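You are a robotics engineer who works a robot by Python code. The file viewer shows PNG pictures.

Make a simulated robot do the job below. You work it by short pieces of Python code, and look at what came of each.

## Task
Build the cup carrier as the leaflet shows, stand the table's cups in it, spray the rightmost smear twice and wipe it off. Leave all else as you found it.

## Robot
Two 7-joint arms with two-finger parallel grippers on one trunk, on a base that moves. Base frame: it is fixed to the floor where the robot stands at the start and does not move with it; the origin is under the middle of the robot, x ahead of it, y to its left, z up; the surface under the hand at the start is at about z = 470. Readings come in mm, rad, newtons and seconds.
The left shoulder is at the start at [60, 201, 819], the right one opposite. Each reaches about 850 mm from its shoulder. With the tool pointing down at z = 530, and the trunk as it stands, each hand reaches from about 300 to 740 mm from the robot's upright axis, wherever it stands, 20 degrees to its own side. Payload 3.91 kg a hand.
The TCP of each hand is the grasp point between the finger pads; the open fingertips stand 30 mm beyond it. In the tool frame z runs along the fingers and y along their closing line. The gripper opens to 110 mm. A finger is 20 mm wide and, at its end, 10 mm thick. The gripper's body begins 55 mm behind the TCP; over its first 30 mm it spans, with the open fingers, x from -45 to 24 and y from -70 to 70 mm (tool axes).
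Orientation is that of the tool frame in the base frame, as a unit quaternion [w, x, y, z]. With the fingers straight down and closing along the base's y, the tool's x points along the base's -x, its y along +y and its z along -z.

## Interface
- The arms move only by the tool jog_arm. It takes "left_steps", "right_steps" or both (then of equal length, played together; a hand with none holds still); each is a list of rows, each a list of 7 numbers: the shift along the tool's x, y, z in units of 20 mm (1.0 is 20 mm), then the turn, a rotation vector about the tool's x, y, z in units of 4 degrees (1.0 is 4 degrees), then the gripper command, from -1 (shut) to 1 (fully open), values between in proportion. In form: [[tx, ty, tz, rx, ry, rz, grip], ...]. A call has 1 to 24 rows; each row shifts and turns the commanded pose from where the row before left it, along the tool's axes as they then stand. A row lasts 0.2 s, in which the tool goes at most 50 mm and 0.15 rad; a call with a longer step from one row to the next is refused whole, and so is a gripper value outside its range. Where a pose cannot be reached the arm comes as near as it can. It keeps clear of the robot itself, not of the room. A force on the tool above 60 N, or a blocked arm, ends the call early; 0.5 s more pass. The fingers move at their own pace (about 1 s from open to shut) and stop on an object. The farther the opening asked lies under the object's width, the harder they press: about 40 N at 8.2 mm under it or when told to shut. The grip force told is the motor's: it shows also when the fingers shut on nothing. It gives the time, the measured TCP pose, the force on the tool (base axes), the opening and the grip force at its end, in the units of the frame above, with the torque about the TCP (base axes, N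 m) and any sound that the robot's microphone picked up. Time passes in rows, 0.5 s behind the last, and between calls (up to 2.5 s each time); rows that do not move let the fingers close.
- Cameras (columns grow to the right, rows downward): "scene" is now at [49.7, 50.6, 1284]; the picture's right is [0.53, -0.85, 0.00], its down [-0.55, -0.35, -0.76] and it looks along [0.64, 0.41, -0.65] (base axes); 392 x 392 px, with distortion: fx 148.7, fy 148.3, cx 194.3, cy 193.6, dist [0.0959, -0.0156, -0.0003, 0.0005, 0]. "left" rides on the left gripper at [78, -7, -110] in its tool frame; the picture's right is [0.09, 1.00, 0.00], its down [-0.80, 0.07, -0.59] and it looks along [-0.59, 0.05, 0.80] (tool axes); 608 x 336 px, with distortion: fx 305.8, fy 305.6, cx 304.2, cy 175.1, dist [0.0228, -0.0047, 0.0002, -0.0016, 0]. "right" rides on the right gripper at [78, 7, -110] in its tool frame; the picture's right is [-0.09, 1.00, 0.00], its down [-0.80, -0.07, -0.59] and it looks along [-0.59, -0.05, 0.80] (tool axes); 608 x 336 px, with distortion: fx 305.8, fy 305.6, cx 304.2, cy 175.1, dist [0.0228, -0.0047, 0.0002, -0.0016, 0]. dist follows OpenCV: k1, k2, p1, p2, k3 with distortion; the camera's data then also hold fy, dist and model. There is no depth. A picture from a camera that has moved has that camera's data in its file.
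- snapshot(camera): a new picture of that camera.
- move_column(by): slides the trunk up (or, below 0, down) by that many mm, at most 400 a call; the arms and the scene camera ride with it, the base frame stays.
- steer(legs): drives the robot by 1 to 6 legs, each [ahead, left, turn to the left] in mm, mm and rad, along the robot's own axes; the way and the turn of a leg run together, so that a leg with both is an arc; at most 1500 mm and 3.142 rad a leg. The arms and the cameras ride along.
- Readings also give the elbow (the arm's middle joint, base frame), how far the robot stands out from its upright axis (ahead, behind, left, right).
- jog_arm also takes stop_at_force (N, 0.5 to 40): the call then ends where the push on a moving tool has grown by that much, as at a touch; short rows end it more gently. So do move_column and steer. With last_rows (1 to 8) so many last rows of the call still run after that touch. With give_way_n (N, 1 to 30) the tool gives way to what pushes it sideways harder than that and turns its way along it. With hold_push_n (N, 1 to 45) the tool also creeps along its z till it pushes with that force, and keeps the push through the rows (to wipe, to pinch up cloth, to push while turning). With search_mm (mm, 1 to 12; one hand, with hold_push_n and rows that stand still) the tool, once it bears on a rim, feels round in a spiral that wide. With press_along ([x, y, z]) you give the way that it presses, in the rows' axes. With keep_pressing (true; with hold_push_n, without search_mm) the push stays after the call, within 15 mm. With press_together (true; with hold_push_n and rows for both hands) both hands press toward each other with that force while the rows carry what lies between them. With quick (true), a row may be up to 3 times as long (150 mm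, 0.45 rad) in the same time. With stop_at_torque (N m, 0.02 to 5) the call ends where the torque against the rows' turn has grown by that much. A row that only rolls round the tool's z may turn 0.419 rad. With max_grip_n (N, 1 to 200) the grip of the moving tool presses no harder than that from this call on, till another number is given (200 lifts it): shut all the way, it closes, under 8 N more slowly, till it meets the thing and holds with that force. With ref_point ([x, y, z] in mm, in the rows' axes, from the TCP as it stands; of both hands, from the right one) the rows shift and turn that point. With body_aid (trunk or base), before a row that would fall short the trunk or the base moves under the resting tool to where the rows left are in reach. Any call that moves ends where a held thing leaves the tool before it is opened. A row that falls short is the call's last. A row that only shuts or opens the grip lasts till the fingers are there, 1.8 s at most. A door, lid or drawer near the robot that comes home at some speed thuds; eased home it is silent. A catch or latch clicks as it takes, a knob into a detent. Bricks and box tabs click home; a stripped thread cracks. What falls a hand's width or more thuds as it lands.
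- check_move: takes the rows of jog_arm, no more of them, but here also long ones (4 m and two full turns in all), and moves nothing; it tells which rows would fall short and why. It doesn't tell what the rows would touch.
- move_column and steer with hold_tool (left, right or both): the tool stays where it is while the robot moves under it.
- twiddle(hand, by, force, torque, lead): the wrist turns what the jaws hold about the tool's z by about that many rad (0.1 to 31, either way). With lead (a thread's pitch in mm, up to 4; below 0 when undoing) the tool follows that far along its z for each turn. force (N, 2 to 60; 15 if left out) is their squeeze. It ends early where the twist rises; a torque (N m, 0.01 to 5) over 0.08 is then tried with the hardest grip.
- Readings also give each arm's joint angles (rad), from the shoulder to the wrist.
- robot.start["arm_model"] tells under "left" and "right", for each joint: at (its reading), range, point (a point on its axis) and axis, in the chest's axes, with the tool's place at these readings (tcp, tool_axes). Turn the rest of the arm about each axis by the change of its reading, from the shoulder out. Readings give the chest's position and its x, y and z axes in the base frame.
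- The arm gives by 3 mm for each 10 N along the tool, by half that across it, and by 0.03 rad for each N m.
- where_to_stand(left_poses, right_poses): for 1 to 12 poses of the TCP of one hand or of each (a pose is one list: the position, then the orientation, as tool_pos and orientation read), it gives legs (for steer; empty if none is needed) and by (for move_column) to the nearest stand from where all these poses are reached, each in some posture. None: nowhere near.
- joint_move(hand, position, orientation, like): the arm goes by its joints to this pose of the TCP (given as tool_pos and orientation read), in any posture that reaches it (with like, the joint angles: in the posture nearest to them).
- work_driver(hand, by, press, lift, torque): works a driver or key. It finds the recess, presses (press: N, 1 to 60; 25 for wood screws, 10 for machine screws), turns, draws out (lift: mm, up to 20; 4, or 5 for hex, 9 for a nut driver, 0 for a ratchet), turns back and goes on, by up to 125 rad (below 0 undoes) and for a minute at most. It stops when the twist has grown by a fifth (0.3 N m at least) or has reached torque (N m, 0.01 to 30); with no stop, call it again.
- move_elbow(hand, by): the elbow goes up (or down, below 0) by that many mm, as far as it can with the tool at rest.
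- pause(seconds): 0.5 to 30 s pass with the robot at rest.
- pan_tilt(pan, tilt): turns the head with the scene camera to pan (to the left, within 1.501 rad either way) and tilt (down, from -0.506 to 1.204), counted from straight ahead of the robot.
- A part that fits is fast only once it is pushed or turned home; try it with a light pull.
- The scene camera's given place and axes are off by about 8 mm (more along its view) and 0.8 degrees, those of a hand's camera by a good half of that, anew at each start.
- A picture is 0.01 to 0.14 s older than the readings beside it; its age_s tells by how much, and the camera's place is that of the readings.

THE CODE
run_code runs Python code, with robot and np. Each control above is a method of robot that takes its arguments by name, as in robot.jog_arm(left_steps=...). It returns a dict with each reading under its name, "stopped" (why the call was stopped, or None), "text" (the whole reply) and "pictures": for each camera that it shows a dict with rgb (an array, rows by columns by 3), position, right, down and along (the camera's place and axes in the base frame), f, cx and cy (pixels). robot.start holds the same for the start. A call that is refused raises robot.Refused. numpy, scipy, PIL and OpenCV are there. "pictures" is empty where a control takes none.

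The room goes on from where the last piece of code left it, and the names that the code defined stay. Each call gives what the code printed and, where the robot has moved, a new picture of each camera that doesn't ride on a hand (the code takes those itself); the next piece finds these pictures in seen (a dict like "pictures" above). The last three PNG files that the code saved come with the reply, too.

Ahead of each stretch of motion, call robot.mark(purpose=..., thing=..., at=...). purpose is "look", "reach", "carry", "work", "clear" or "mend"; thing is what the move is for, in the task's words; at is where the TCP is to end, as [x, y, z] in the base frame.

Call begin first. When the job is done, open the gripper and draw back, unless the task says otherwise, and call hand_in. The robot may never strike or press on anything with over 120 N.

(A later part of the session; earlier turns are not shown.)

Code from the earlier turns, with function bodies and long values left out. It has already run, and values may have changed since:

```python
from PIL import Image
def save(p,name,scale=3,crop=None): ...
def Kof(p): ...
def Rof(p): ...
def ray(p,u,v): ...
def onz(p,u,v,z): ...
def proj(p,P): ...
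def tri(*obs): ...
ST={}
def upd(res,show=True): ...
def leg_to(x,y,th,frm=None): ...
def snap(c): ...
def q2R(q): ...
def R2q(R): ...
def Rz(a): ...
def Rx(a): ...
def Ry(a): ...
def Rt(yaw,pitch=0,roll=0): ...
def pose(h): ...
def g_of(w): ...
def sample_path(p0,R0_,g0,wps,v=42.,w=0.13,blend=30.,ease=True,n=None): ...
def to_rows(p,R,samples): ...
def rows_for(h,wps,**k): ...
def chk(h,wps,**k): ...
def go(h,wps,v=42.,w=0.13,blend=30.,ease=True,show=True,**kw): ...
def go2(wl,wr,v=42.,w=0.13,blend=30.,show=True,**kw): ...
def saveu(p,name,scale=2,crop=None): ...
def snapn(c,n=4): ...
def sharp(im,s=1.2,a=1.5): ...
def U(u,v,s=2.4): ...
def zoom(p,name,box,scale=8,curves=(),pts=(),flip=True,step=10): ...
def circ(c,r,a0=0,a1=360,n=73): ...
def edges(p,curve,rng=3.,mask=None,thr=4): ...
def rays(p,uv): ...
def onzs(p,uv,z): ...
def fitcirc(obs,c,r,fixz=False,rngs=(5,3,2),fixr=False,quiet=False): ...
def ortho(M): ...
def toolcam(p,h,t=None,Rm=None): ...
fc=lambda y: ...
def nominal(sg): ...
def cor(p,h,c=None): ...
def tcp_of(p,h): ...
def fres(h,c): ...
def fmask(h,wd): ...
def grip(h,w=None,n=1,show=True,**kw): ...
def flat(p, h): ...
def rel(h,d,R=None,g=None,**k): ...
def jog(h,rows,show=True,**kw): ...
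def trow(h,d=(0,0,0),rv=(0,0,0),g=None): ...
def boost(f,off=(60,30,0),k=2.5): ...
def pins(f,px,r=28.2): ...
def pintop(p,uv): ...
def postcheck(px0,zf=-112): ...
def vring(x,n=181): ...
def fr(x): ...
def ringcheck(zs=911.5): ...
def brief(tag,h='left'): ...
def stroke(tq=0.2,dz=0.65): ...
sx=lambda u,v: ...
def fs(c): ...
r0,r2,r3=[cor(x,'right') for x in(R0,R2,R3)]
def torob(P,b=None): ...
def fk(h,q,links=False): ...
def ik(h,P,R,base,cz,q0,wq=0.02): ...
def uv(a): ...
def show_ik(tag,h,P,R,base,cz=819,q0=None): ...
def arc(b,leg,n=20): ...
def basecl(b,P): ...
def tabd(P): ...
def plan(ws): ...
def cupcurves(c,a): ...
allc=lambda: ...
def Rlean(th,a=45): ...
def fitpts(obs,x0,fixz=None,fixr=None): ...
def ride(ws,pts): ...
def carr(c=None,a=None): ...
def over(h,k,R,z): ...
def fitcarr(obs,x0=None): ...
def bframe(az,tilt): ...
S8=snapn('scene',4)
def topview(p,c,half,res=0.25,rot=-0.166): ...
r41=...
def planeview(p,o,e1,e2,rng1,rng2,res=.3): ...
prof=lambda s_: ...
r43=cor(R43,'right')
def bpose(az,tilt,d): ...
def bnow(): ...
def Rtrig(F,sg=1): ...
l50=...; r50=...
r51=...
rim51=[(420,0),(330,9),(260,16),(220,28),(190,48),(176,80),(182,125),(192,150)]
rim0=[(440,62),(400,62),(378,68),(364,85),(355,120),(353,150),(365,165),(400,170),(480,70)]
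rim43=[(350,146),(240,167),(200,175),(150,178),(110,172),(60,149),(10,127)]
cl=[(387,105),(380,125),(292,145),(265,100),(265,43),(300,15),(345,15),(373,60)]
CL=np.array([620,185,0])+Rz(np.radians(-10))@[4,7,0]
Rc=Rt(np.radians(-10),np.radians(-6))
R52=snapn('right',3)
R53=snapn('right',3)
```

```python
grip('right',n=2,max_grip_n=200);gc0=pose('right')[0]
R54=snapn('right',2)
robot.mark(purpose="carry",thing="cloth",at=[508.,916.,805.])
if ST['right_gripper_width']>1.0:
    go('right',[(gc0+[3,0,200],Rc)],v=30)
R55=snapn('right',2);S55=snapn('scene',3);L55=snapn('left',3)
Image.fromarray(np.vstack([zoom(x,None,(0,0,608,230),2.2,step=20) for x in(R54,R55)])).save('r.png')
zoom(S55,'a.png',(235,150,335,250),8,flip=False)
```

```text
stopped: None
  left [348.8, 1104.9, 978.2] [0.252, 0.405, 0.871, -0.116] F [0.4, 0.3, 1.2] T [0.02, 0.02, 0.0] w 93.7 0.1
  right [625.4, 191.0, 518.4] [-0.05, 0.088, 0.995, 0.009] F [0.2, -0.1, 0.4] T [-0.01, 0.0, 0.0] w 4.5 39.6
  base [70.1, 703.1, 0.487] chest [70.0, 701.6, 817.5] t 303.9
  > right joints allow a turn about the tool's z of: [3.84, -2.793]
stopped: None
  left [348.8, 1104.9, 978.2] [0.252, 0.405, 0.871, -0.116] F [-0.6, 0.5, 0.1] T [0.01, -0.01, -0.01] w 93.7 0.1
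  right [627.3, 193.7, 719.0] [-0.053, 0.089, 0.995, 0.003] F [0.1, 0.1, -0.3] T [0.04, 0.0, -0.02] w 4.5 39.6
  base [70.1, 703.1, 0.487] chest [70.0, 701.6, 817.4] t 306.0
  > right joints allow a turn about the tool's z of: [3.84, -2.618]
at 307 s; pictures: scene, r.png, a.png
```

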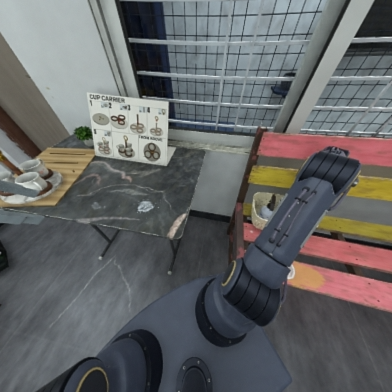

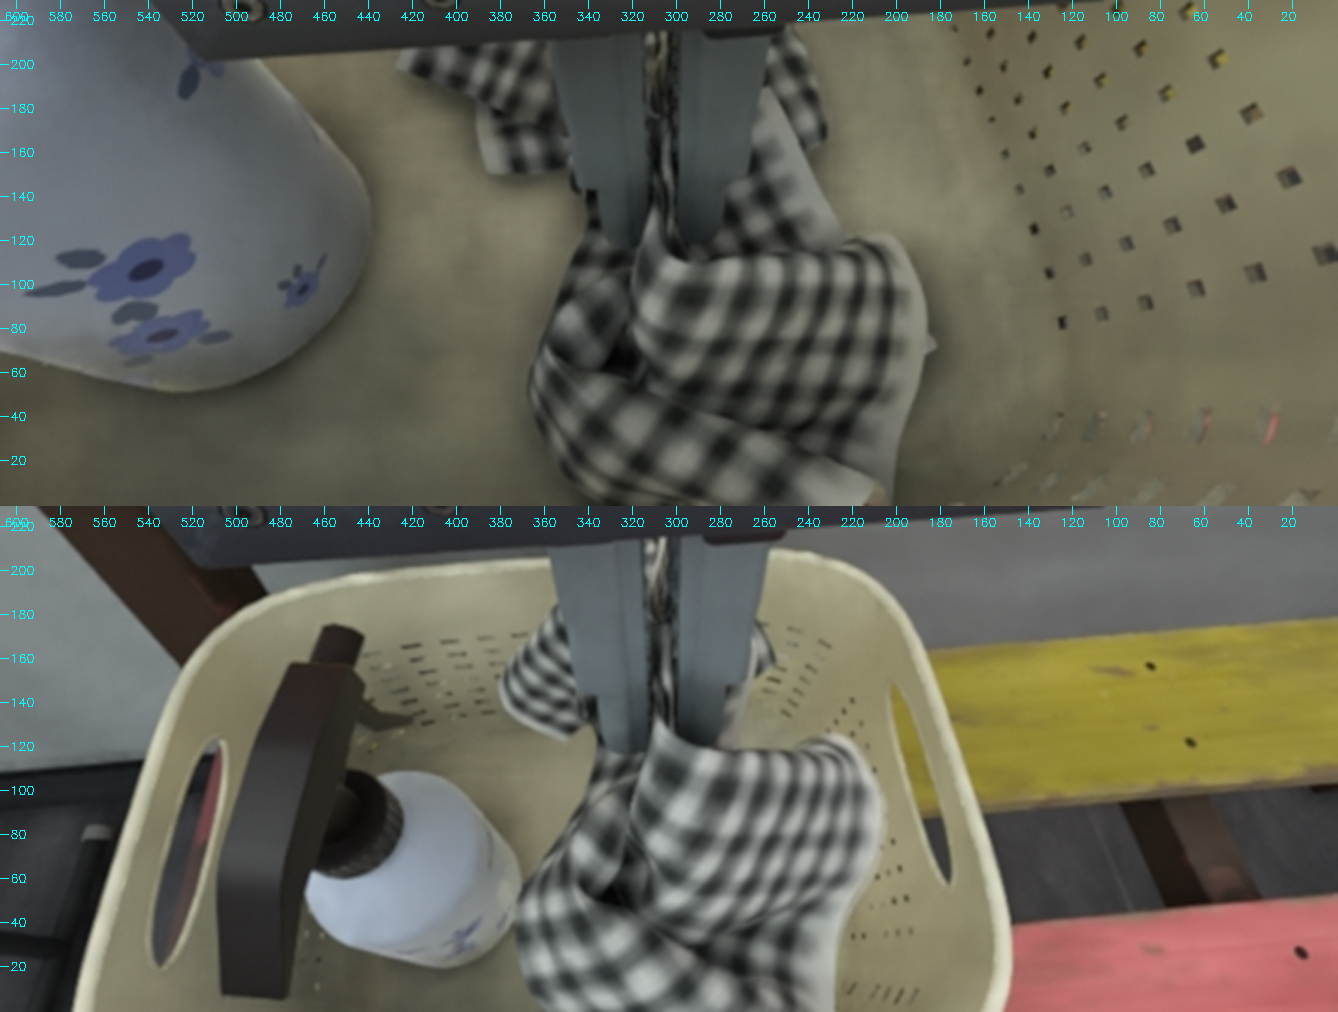

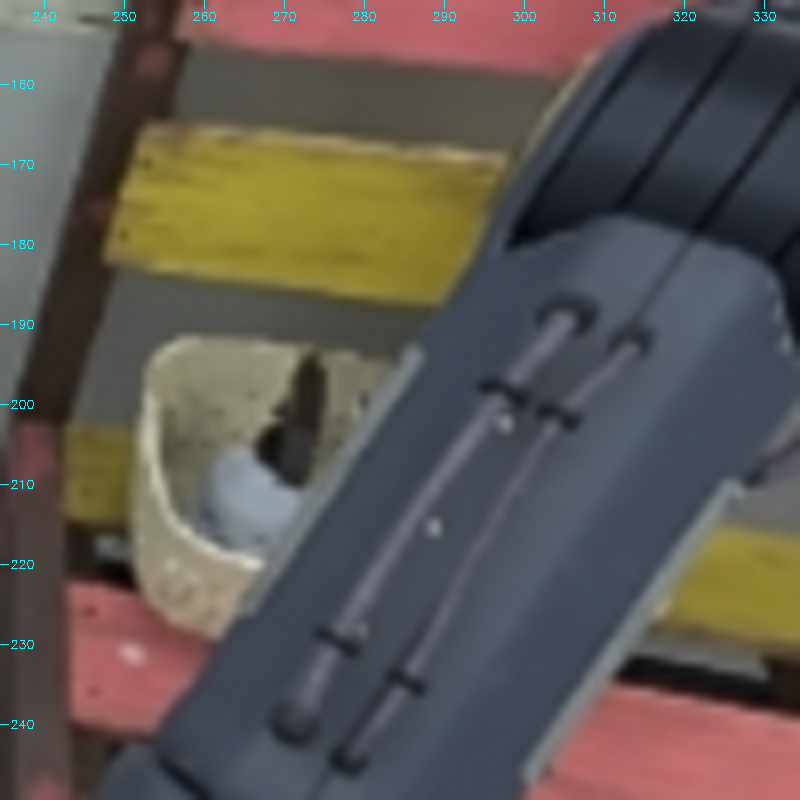

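```python
ef=uv(-9.5);elf=uv(80.5);SM=np.array([508,912,759.]);Rw=Rt(np.radians(-9.5))
st=SM-55*elf+6*ef
wr=[([612,205,840],Rw),([540,620,905],Rw),(st+[0,-30,140],Rw),(st+[0,0,105],Rw)]
t_=chk('right',wr,blend=60)['text']
if 'every row' in t_:
    go('right',wr,blend=60)
    R56=snapn('right',2);S56=snapn('scene',3);L56=snapn('left',3);l56=cor(L56,'left')
    zoom(l56,'l.png',(160,40,450,240),4,pts=[SM,st],step=20);zoom(S56,'a.png',(110,150,210,250),8,flip=False)
```

```text
21 every row is in reach
stopped: None
  left [349.7, 1105.2, 977.4] [0.252, 0.405, 0.871, -0.117] F [-0.4, 0.3, -0.1] T [0.0, 0.0, 0.01] w 93.7 0.0
  right [503.5, 854.4, 862.3] [-0.001, 0.08, 0.997, 0.0] F [0.5, 0.0, -0.3] T [0.02, -0.03, 0.03] w 4.5 39.7
  base [70.1, 703.1, 0.487] chest [69.6, 703.6, 819.4] t 312.1
  > right joints allow a turn about the tool's z of: [1.745, -4.712]
at 312 s; pictures: scene, l.png, a.png
```

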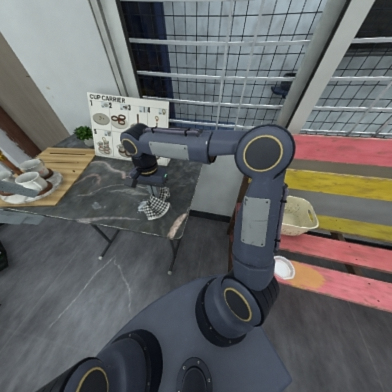

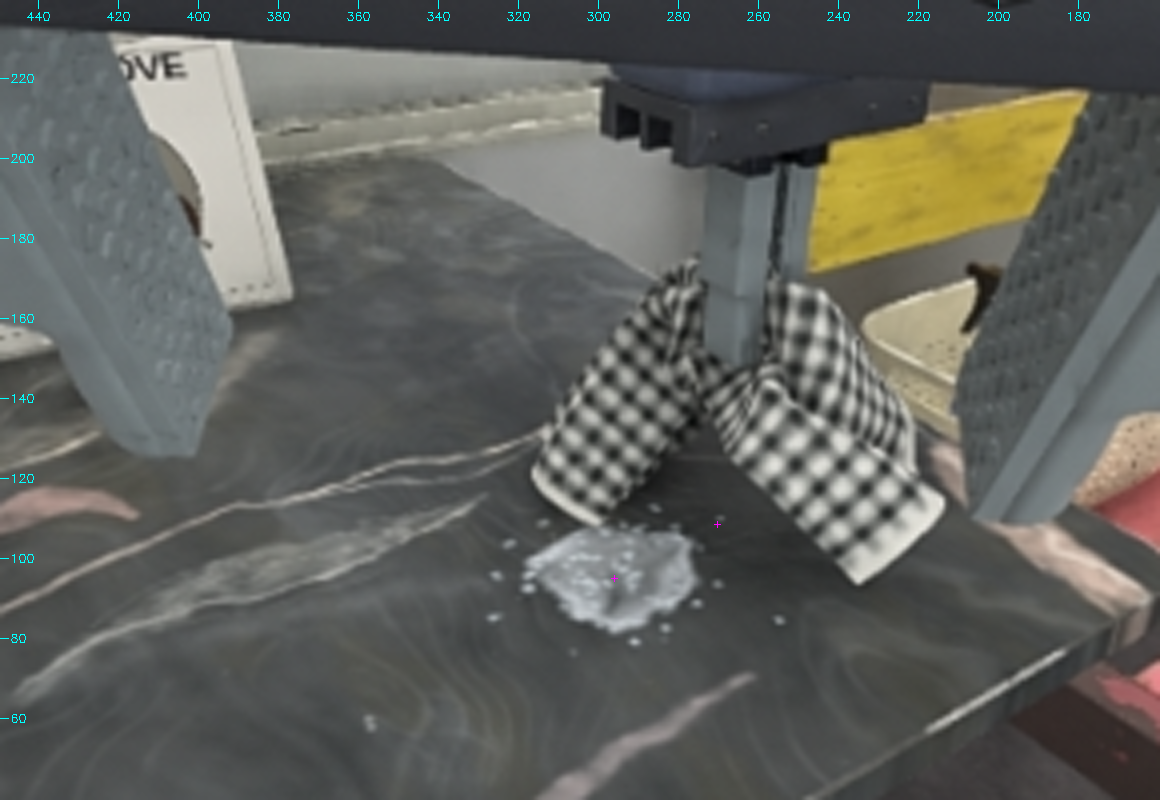

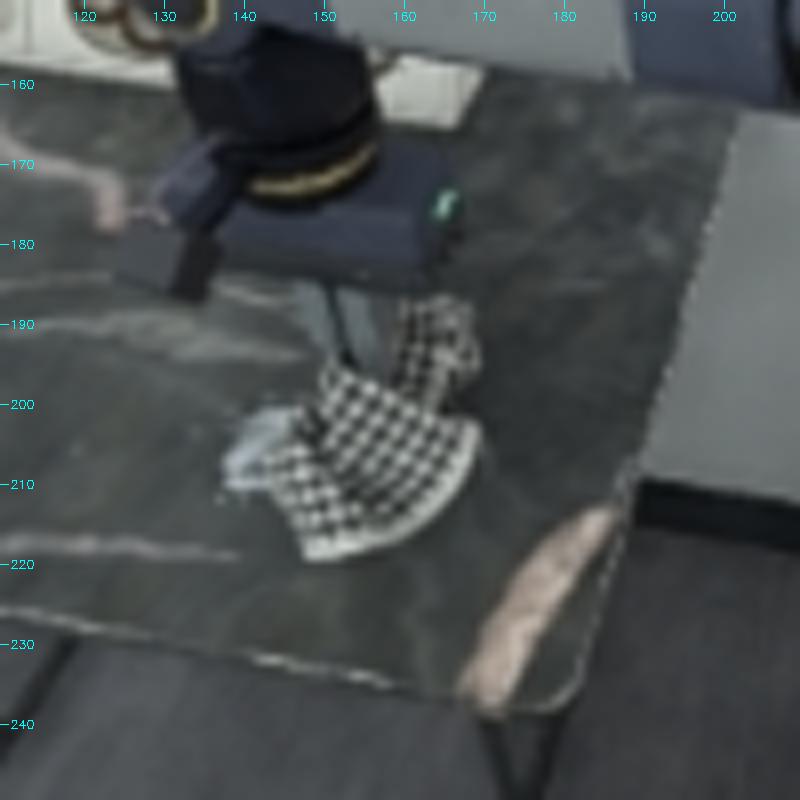

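```python
st=SM-52*elf+28*ef
go('right',[(st+[0,0,48],Rw)],v=20,show=False);brief('near','right')
jog('right',[trow('right',[0,0,-3])]*8,stop_at_force=4,show=False);brief('touch','right')
def wipe(pts,push=8,step=26):
    p_=pose('right')[0].copy();rows=[]
    for a_,b_ in pts:
        q=SM+a_*ef+b_*elf;d=q-p_;d[2]=0;n=int(np.ceil(np.linalg.norm(d)/step));rows+=[trow('right',d/n)]*n;p_=p_+d
    for i in range(0,len(rows),24):
        jog('right',rows[i:i+24],hold_push_n=push,show=False);brief('wipe','right')
        if ST['stopped']:break
if ST['stopped'] and 'force' in ST['stopped']:
    robot.mark(purpose="work",thing="rightmost smear",at=list(map(float,SM-52*elf-28*ef+[0,0,33])))
    wipe([(24,50),(15,-50),(5,50),(-5,-50),(-16,50),(-28,-52)])
R57=snapn('right',2);S57=snapn('scene',3);L57=snapn('left',3);l57=cor(L57,'left')
zoom(l57,'l.png',(160,20,450,200),4,pts=[SM],step=20);zoom(S57,'a.png',(110,150,210,250),8,flip=False);zoom(cor(R57,'right'),'r.png',(0,0,608,230),2.2,pts=[SM],step=20)
```

```text
near [529.4, 854.7, 805.8] yaw -9.6 F [-0.5, 0.0, -0.1] T [-0.01, 0.02, -0.04] w 4.5 40.5 None []
touch [529.1, 855.2, 802.1] yaw -9.6 F [-0.2, 0.7, 1.8] T [0.03, -0.01, -0.03] w 4.5 39.7 stopped in row 4 (right hand): the force on the tool changed by as much as was asked; the commanded pose now lies on the row's line, as far along as the tool got []
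wipe [472.5, 867.3, 796.9] yaw -9.6 F [0.6, 1.3, 7.3] T [0.07, 0.0, 0.02] w 4.8 40.1 None []
at 320 s; pictures: scene, l.png, a.png, r.png
```

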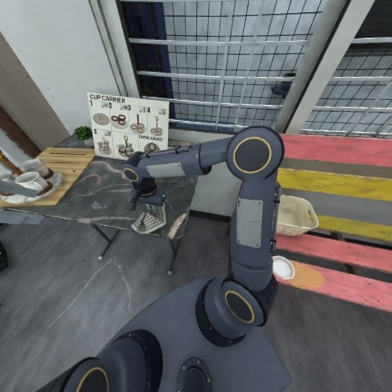

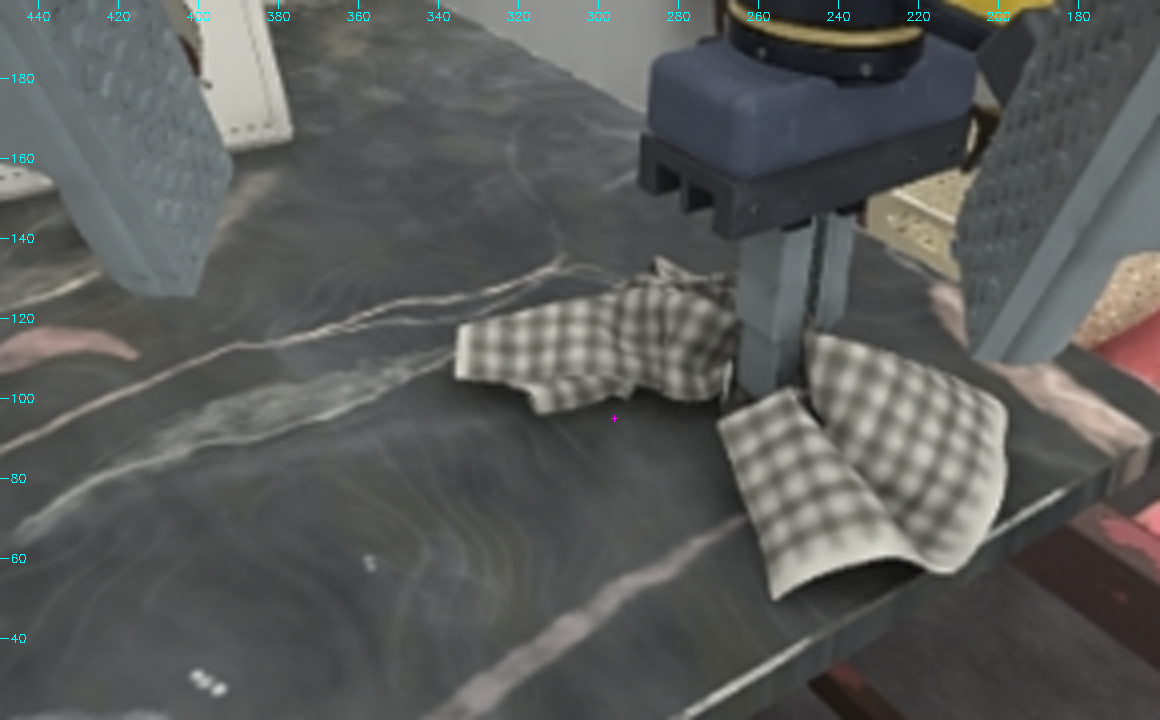

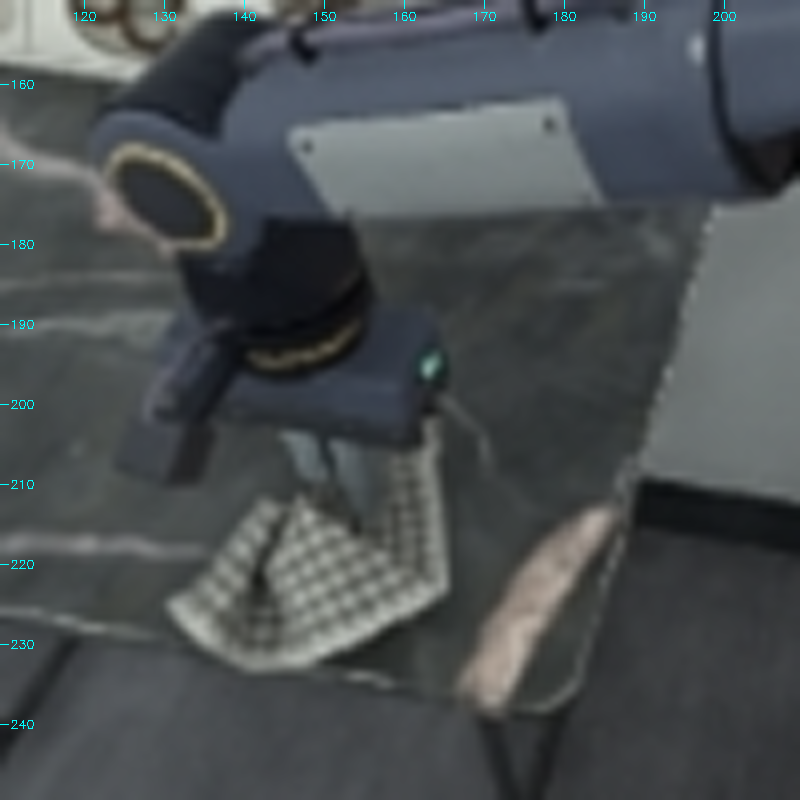

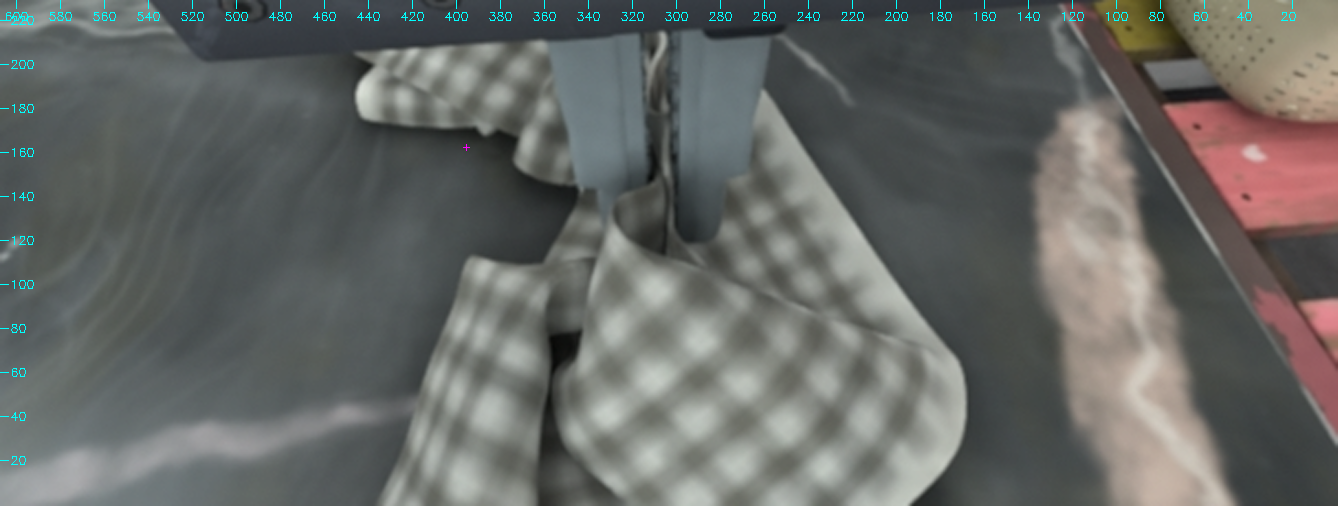

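```python
robot.mark(purpose="carry",thing="cloth",at=list(map(float,gc0)))
p_=pose('right')[0]
go('right',[(p_+[0,-5,75],Rw),(p_+[10,-70,120],Rw)],v=32)
R58=snapn('right',4);S58=snapn('scene',3);L58=snapn('left',5);l58=cor(L58,'left');r58=cor(R58,'right')
ims=[topview(x,SM,110,.45) for x in(l50,l58,r58)]
a=np.hstack(ims);b=np.clip((a.astype(float)-55)*3.5,0,255).astype(np.uint8);Image.fromarray(np.vstack([a,b])).save('a.png')
zoom(l58,'l.png',(160,0,450,240),4,step=20)
```

```text
stopped: None
  left [349.9, 1105.2, 977.5] [0.252, 0.405, 0.871, -0.117] F [-0.1, -0.6, -0.6] T [0.01, 0.04, -0.01] w 93.7 0.1
  right [483.3, 792.9, 916.3] [0.001, 0.084, 0.996, -0.002] F [0.4, 0.2, -0.6] T [-0.01, -0.04, -0.02] w 4.6 39.8
  base [70.1, 703.1, 0.487] chest [69.5, 703.4, 819.4] t 322.0
  > right joints allow a turn about the tool's z of: [1.745, -4.712]
at 324 s; pictures: scene, a.png, l.png
```

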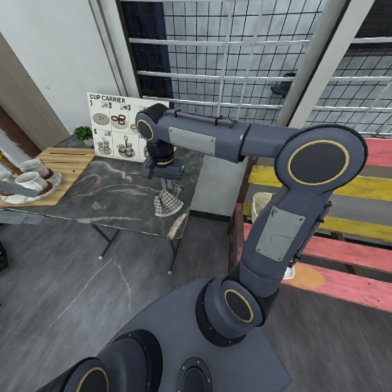

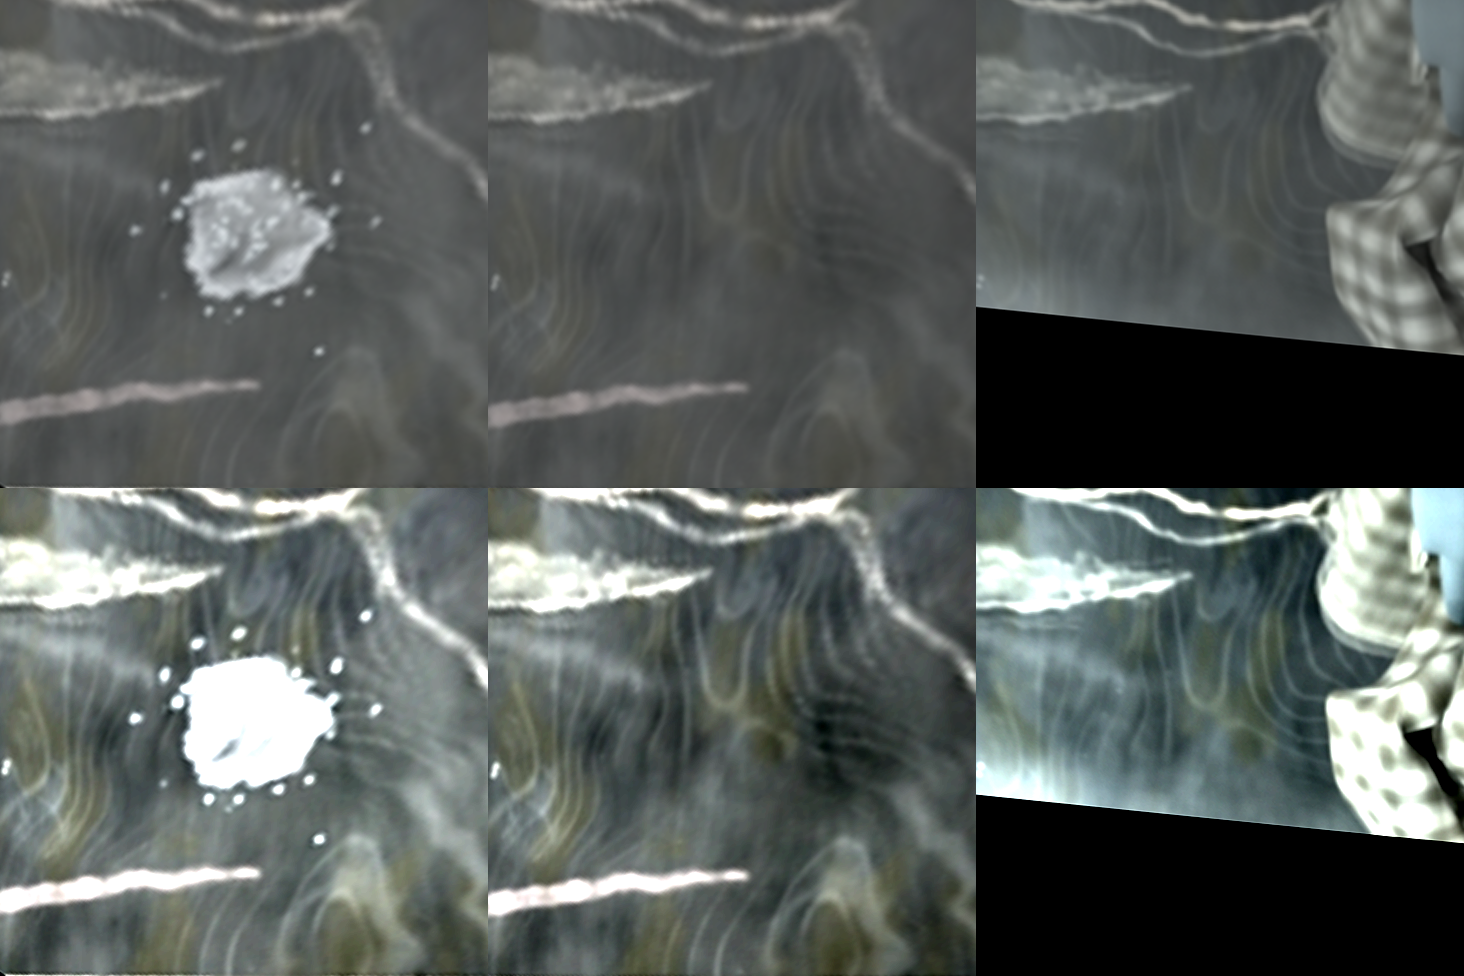

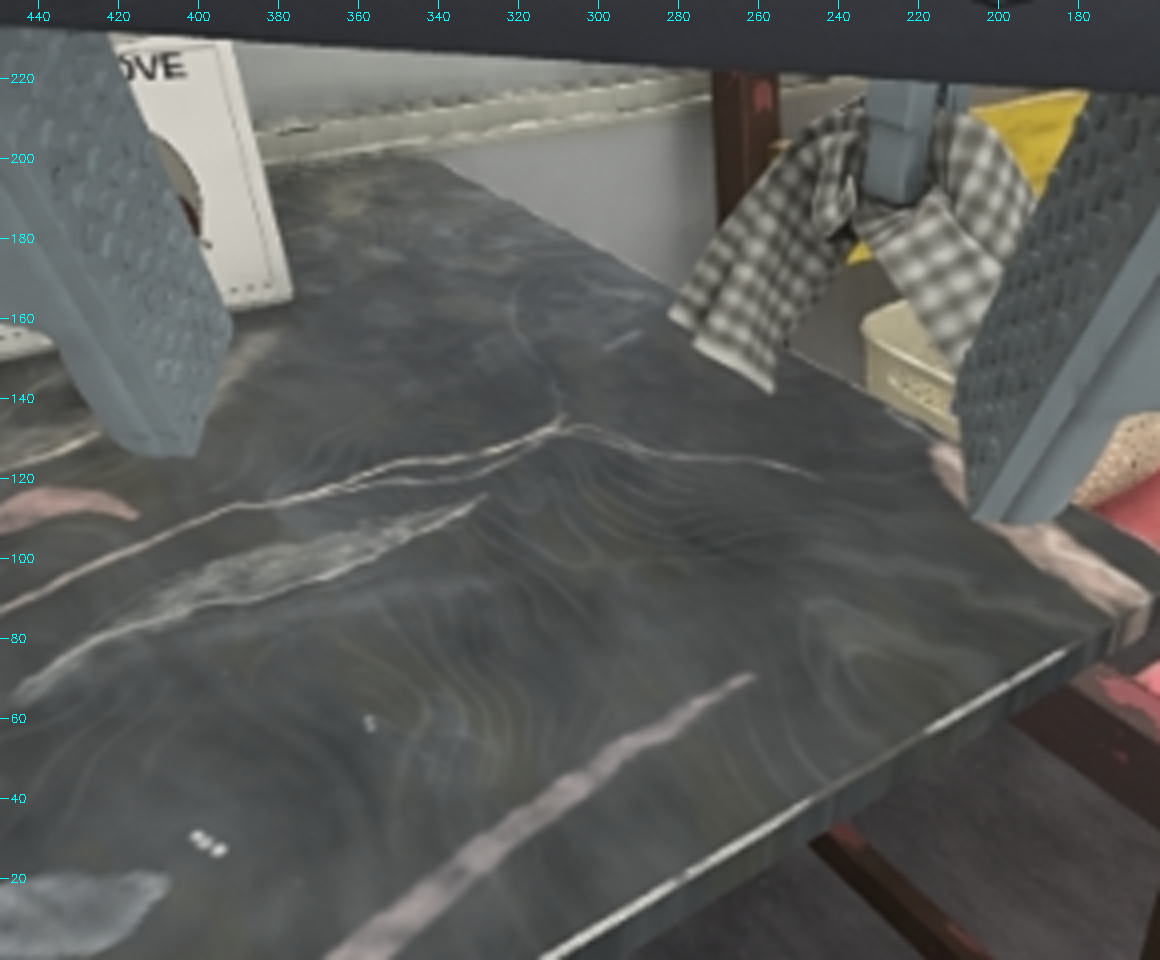

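```python
e10=uv(-10)
wr=[([545,590,920],Rw),(gc0+16*e10+[0,0,330],Rc),(gc0+16*e10+[0,-4,110],Rc),(gc0+5*e10+[0,-3,14],Rc)]
t_=chk('right',wr,blend=60,v=38)['text']
if 'every row' in t_:
    go('right',wr,blend=60,v=38)
    R59=snapn('right',2);zoom(R59,'r.png',(0,0,608,230),2.2,step=20)
```

```text
24 every row is in reach
stopped: None
  left [349.5, 1104.8, 976.8] [0.251, 0.405, 0.872, -0.116] F [-0.1, 0.2, 0.4] T [-0.04, 0.0, 0.01] w 93.7 0.0
  right [627.9, 189.8, 531.7] [-0.053, 0.088, 0.995, 0.005] F [0.1, -0.5, -0.3] T [-0.01, 0.01, 0.0] w 4.6 39.9
  base [70.1, 703.1, 0.487] chest [70.6, 701.4, 818.7] t 331.1
  > right joints allow a turn about the tool's z of: [3.84, -2.793]
at 331 s; pictures: scene, r.png
```

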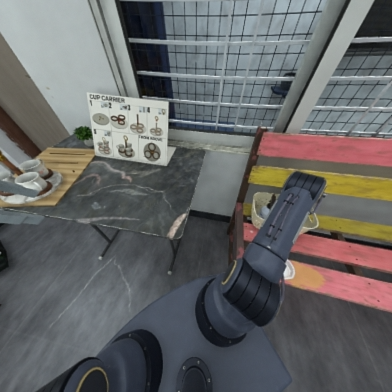

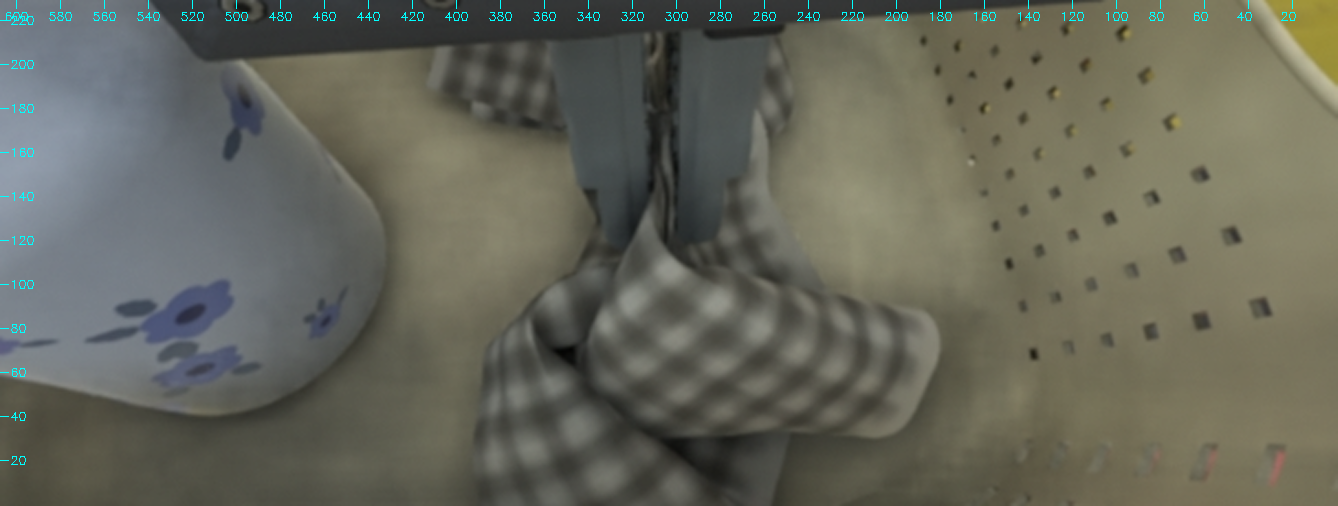

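```python
robot.mark(purpose="clear",thing="cloth",at=[520.,215.,830.])
grip('right',76,show=False)
p_=pose('right')[0]
go('right',[(p_+[0,0,190],Rc,g_of(80)),([520,215,830],Rt(np.radians(-10)),1.0)],v=34,blend=40)
R60=snapn('right',3);r60=cor(R60,'right');S60=snapn('scene',4);L60=snapn('left',3)
zoom(r60,'r.png',(120,20,490,240),3.5,[np.array([CL+[0,0,500]]*2)],[[593.5,316.5,643.4],[689,281,662],CL+[0,0,500]],step=20)
Image.fromarray(np.vstack([zoom(x,None,(0,85,330,255),4,flip=False,step=40) for x in(S8,S60)])).save('a.png')
saveu(L60,'l.png',2)
```

```text
stopped: None
  left [349.3, 1105.1, 976.6] [0.251, 0.405, 0.872, -0.116] F [-0.2, -0.3, 0.6] T [-0.03, 0.02, 0.06] w 93.7 0.0
  right [523.3, 214.1, 831.3] [-0.001, 0.084, 0.996, -0.001] F [-0.4, -0.6, 1.0] T [0.01, 0.01, 0.02] w 109.4 0.0
  base [70.1, 703.1, 0.487] chest [70.1, 701.5, 818.6] t 335.5
  > right joints allow a turn about the tool's z of: [3.665, -2.443]
at 335 s; pictures: scene, r.png, a.png, l.png
```

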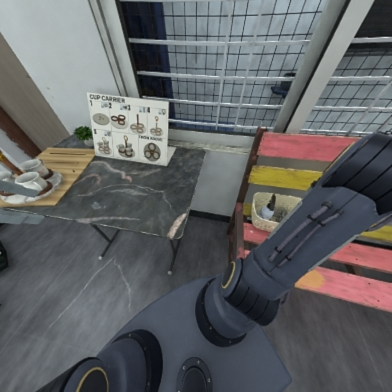

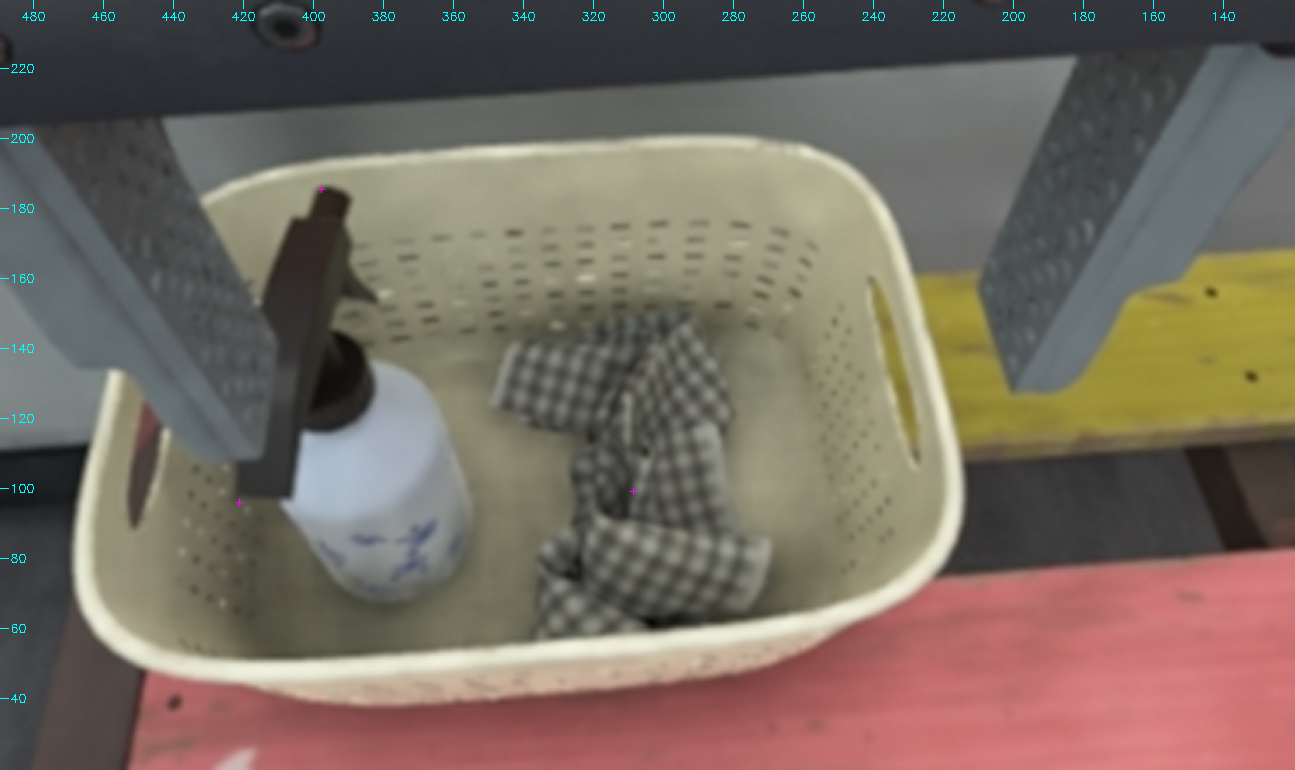

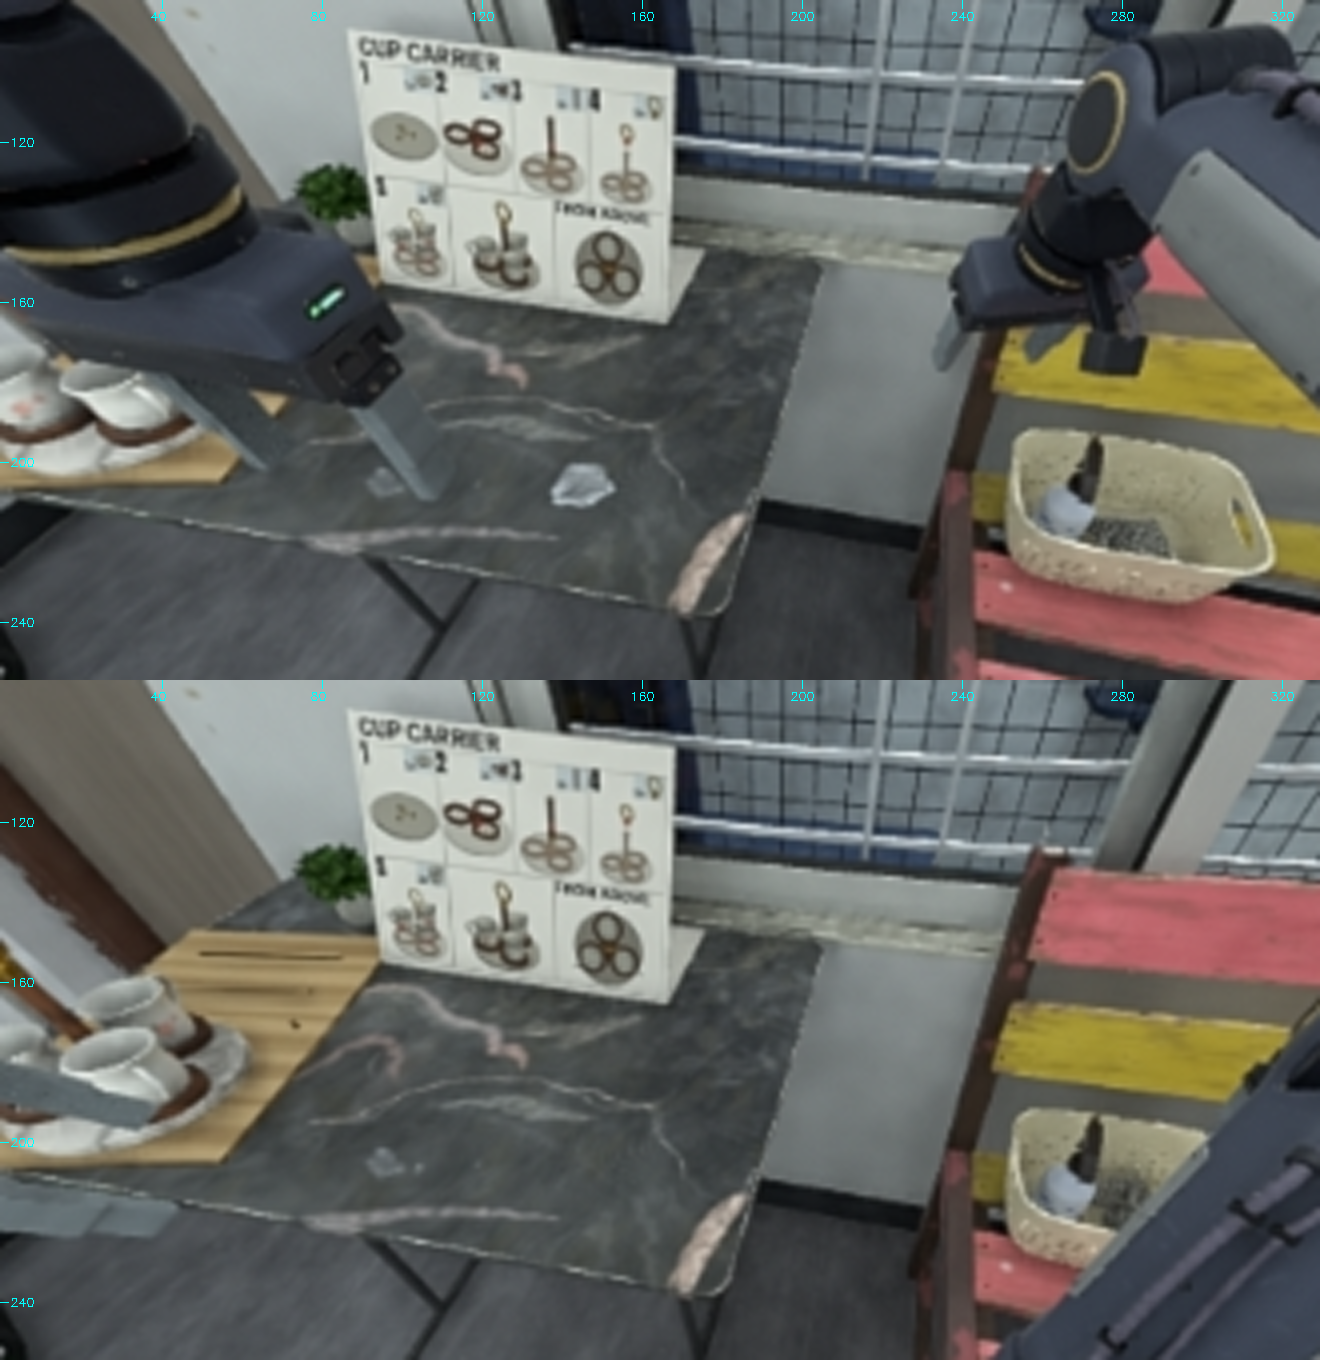

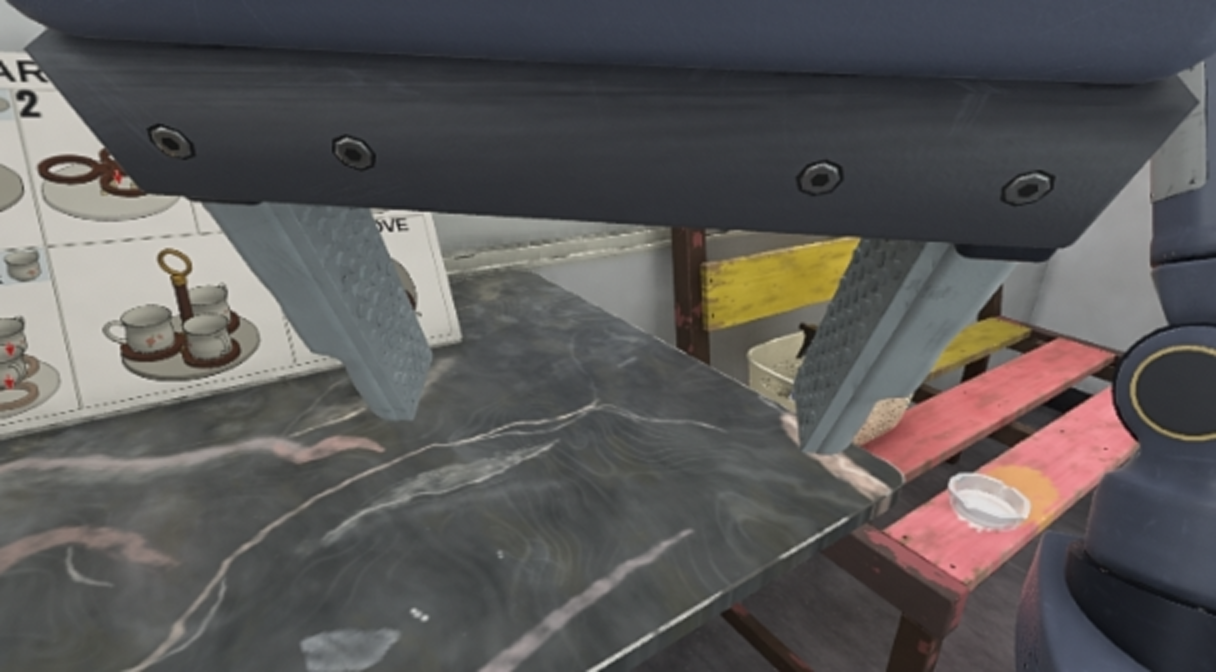

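Request:
hand_in()

```text
Handed in.
```

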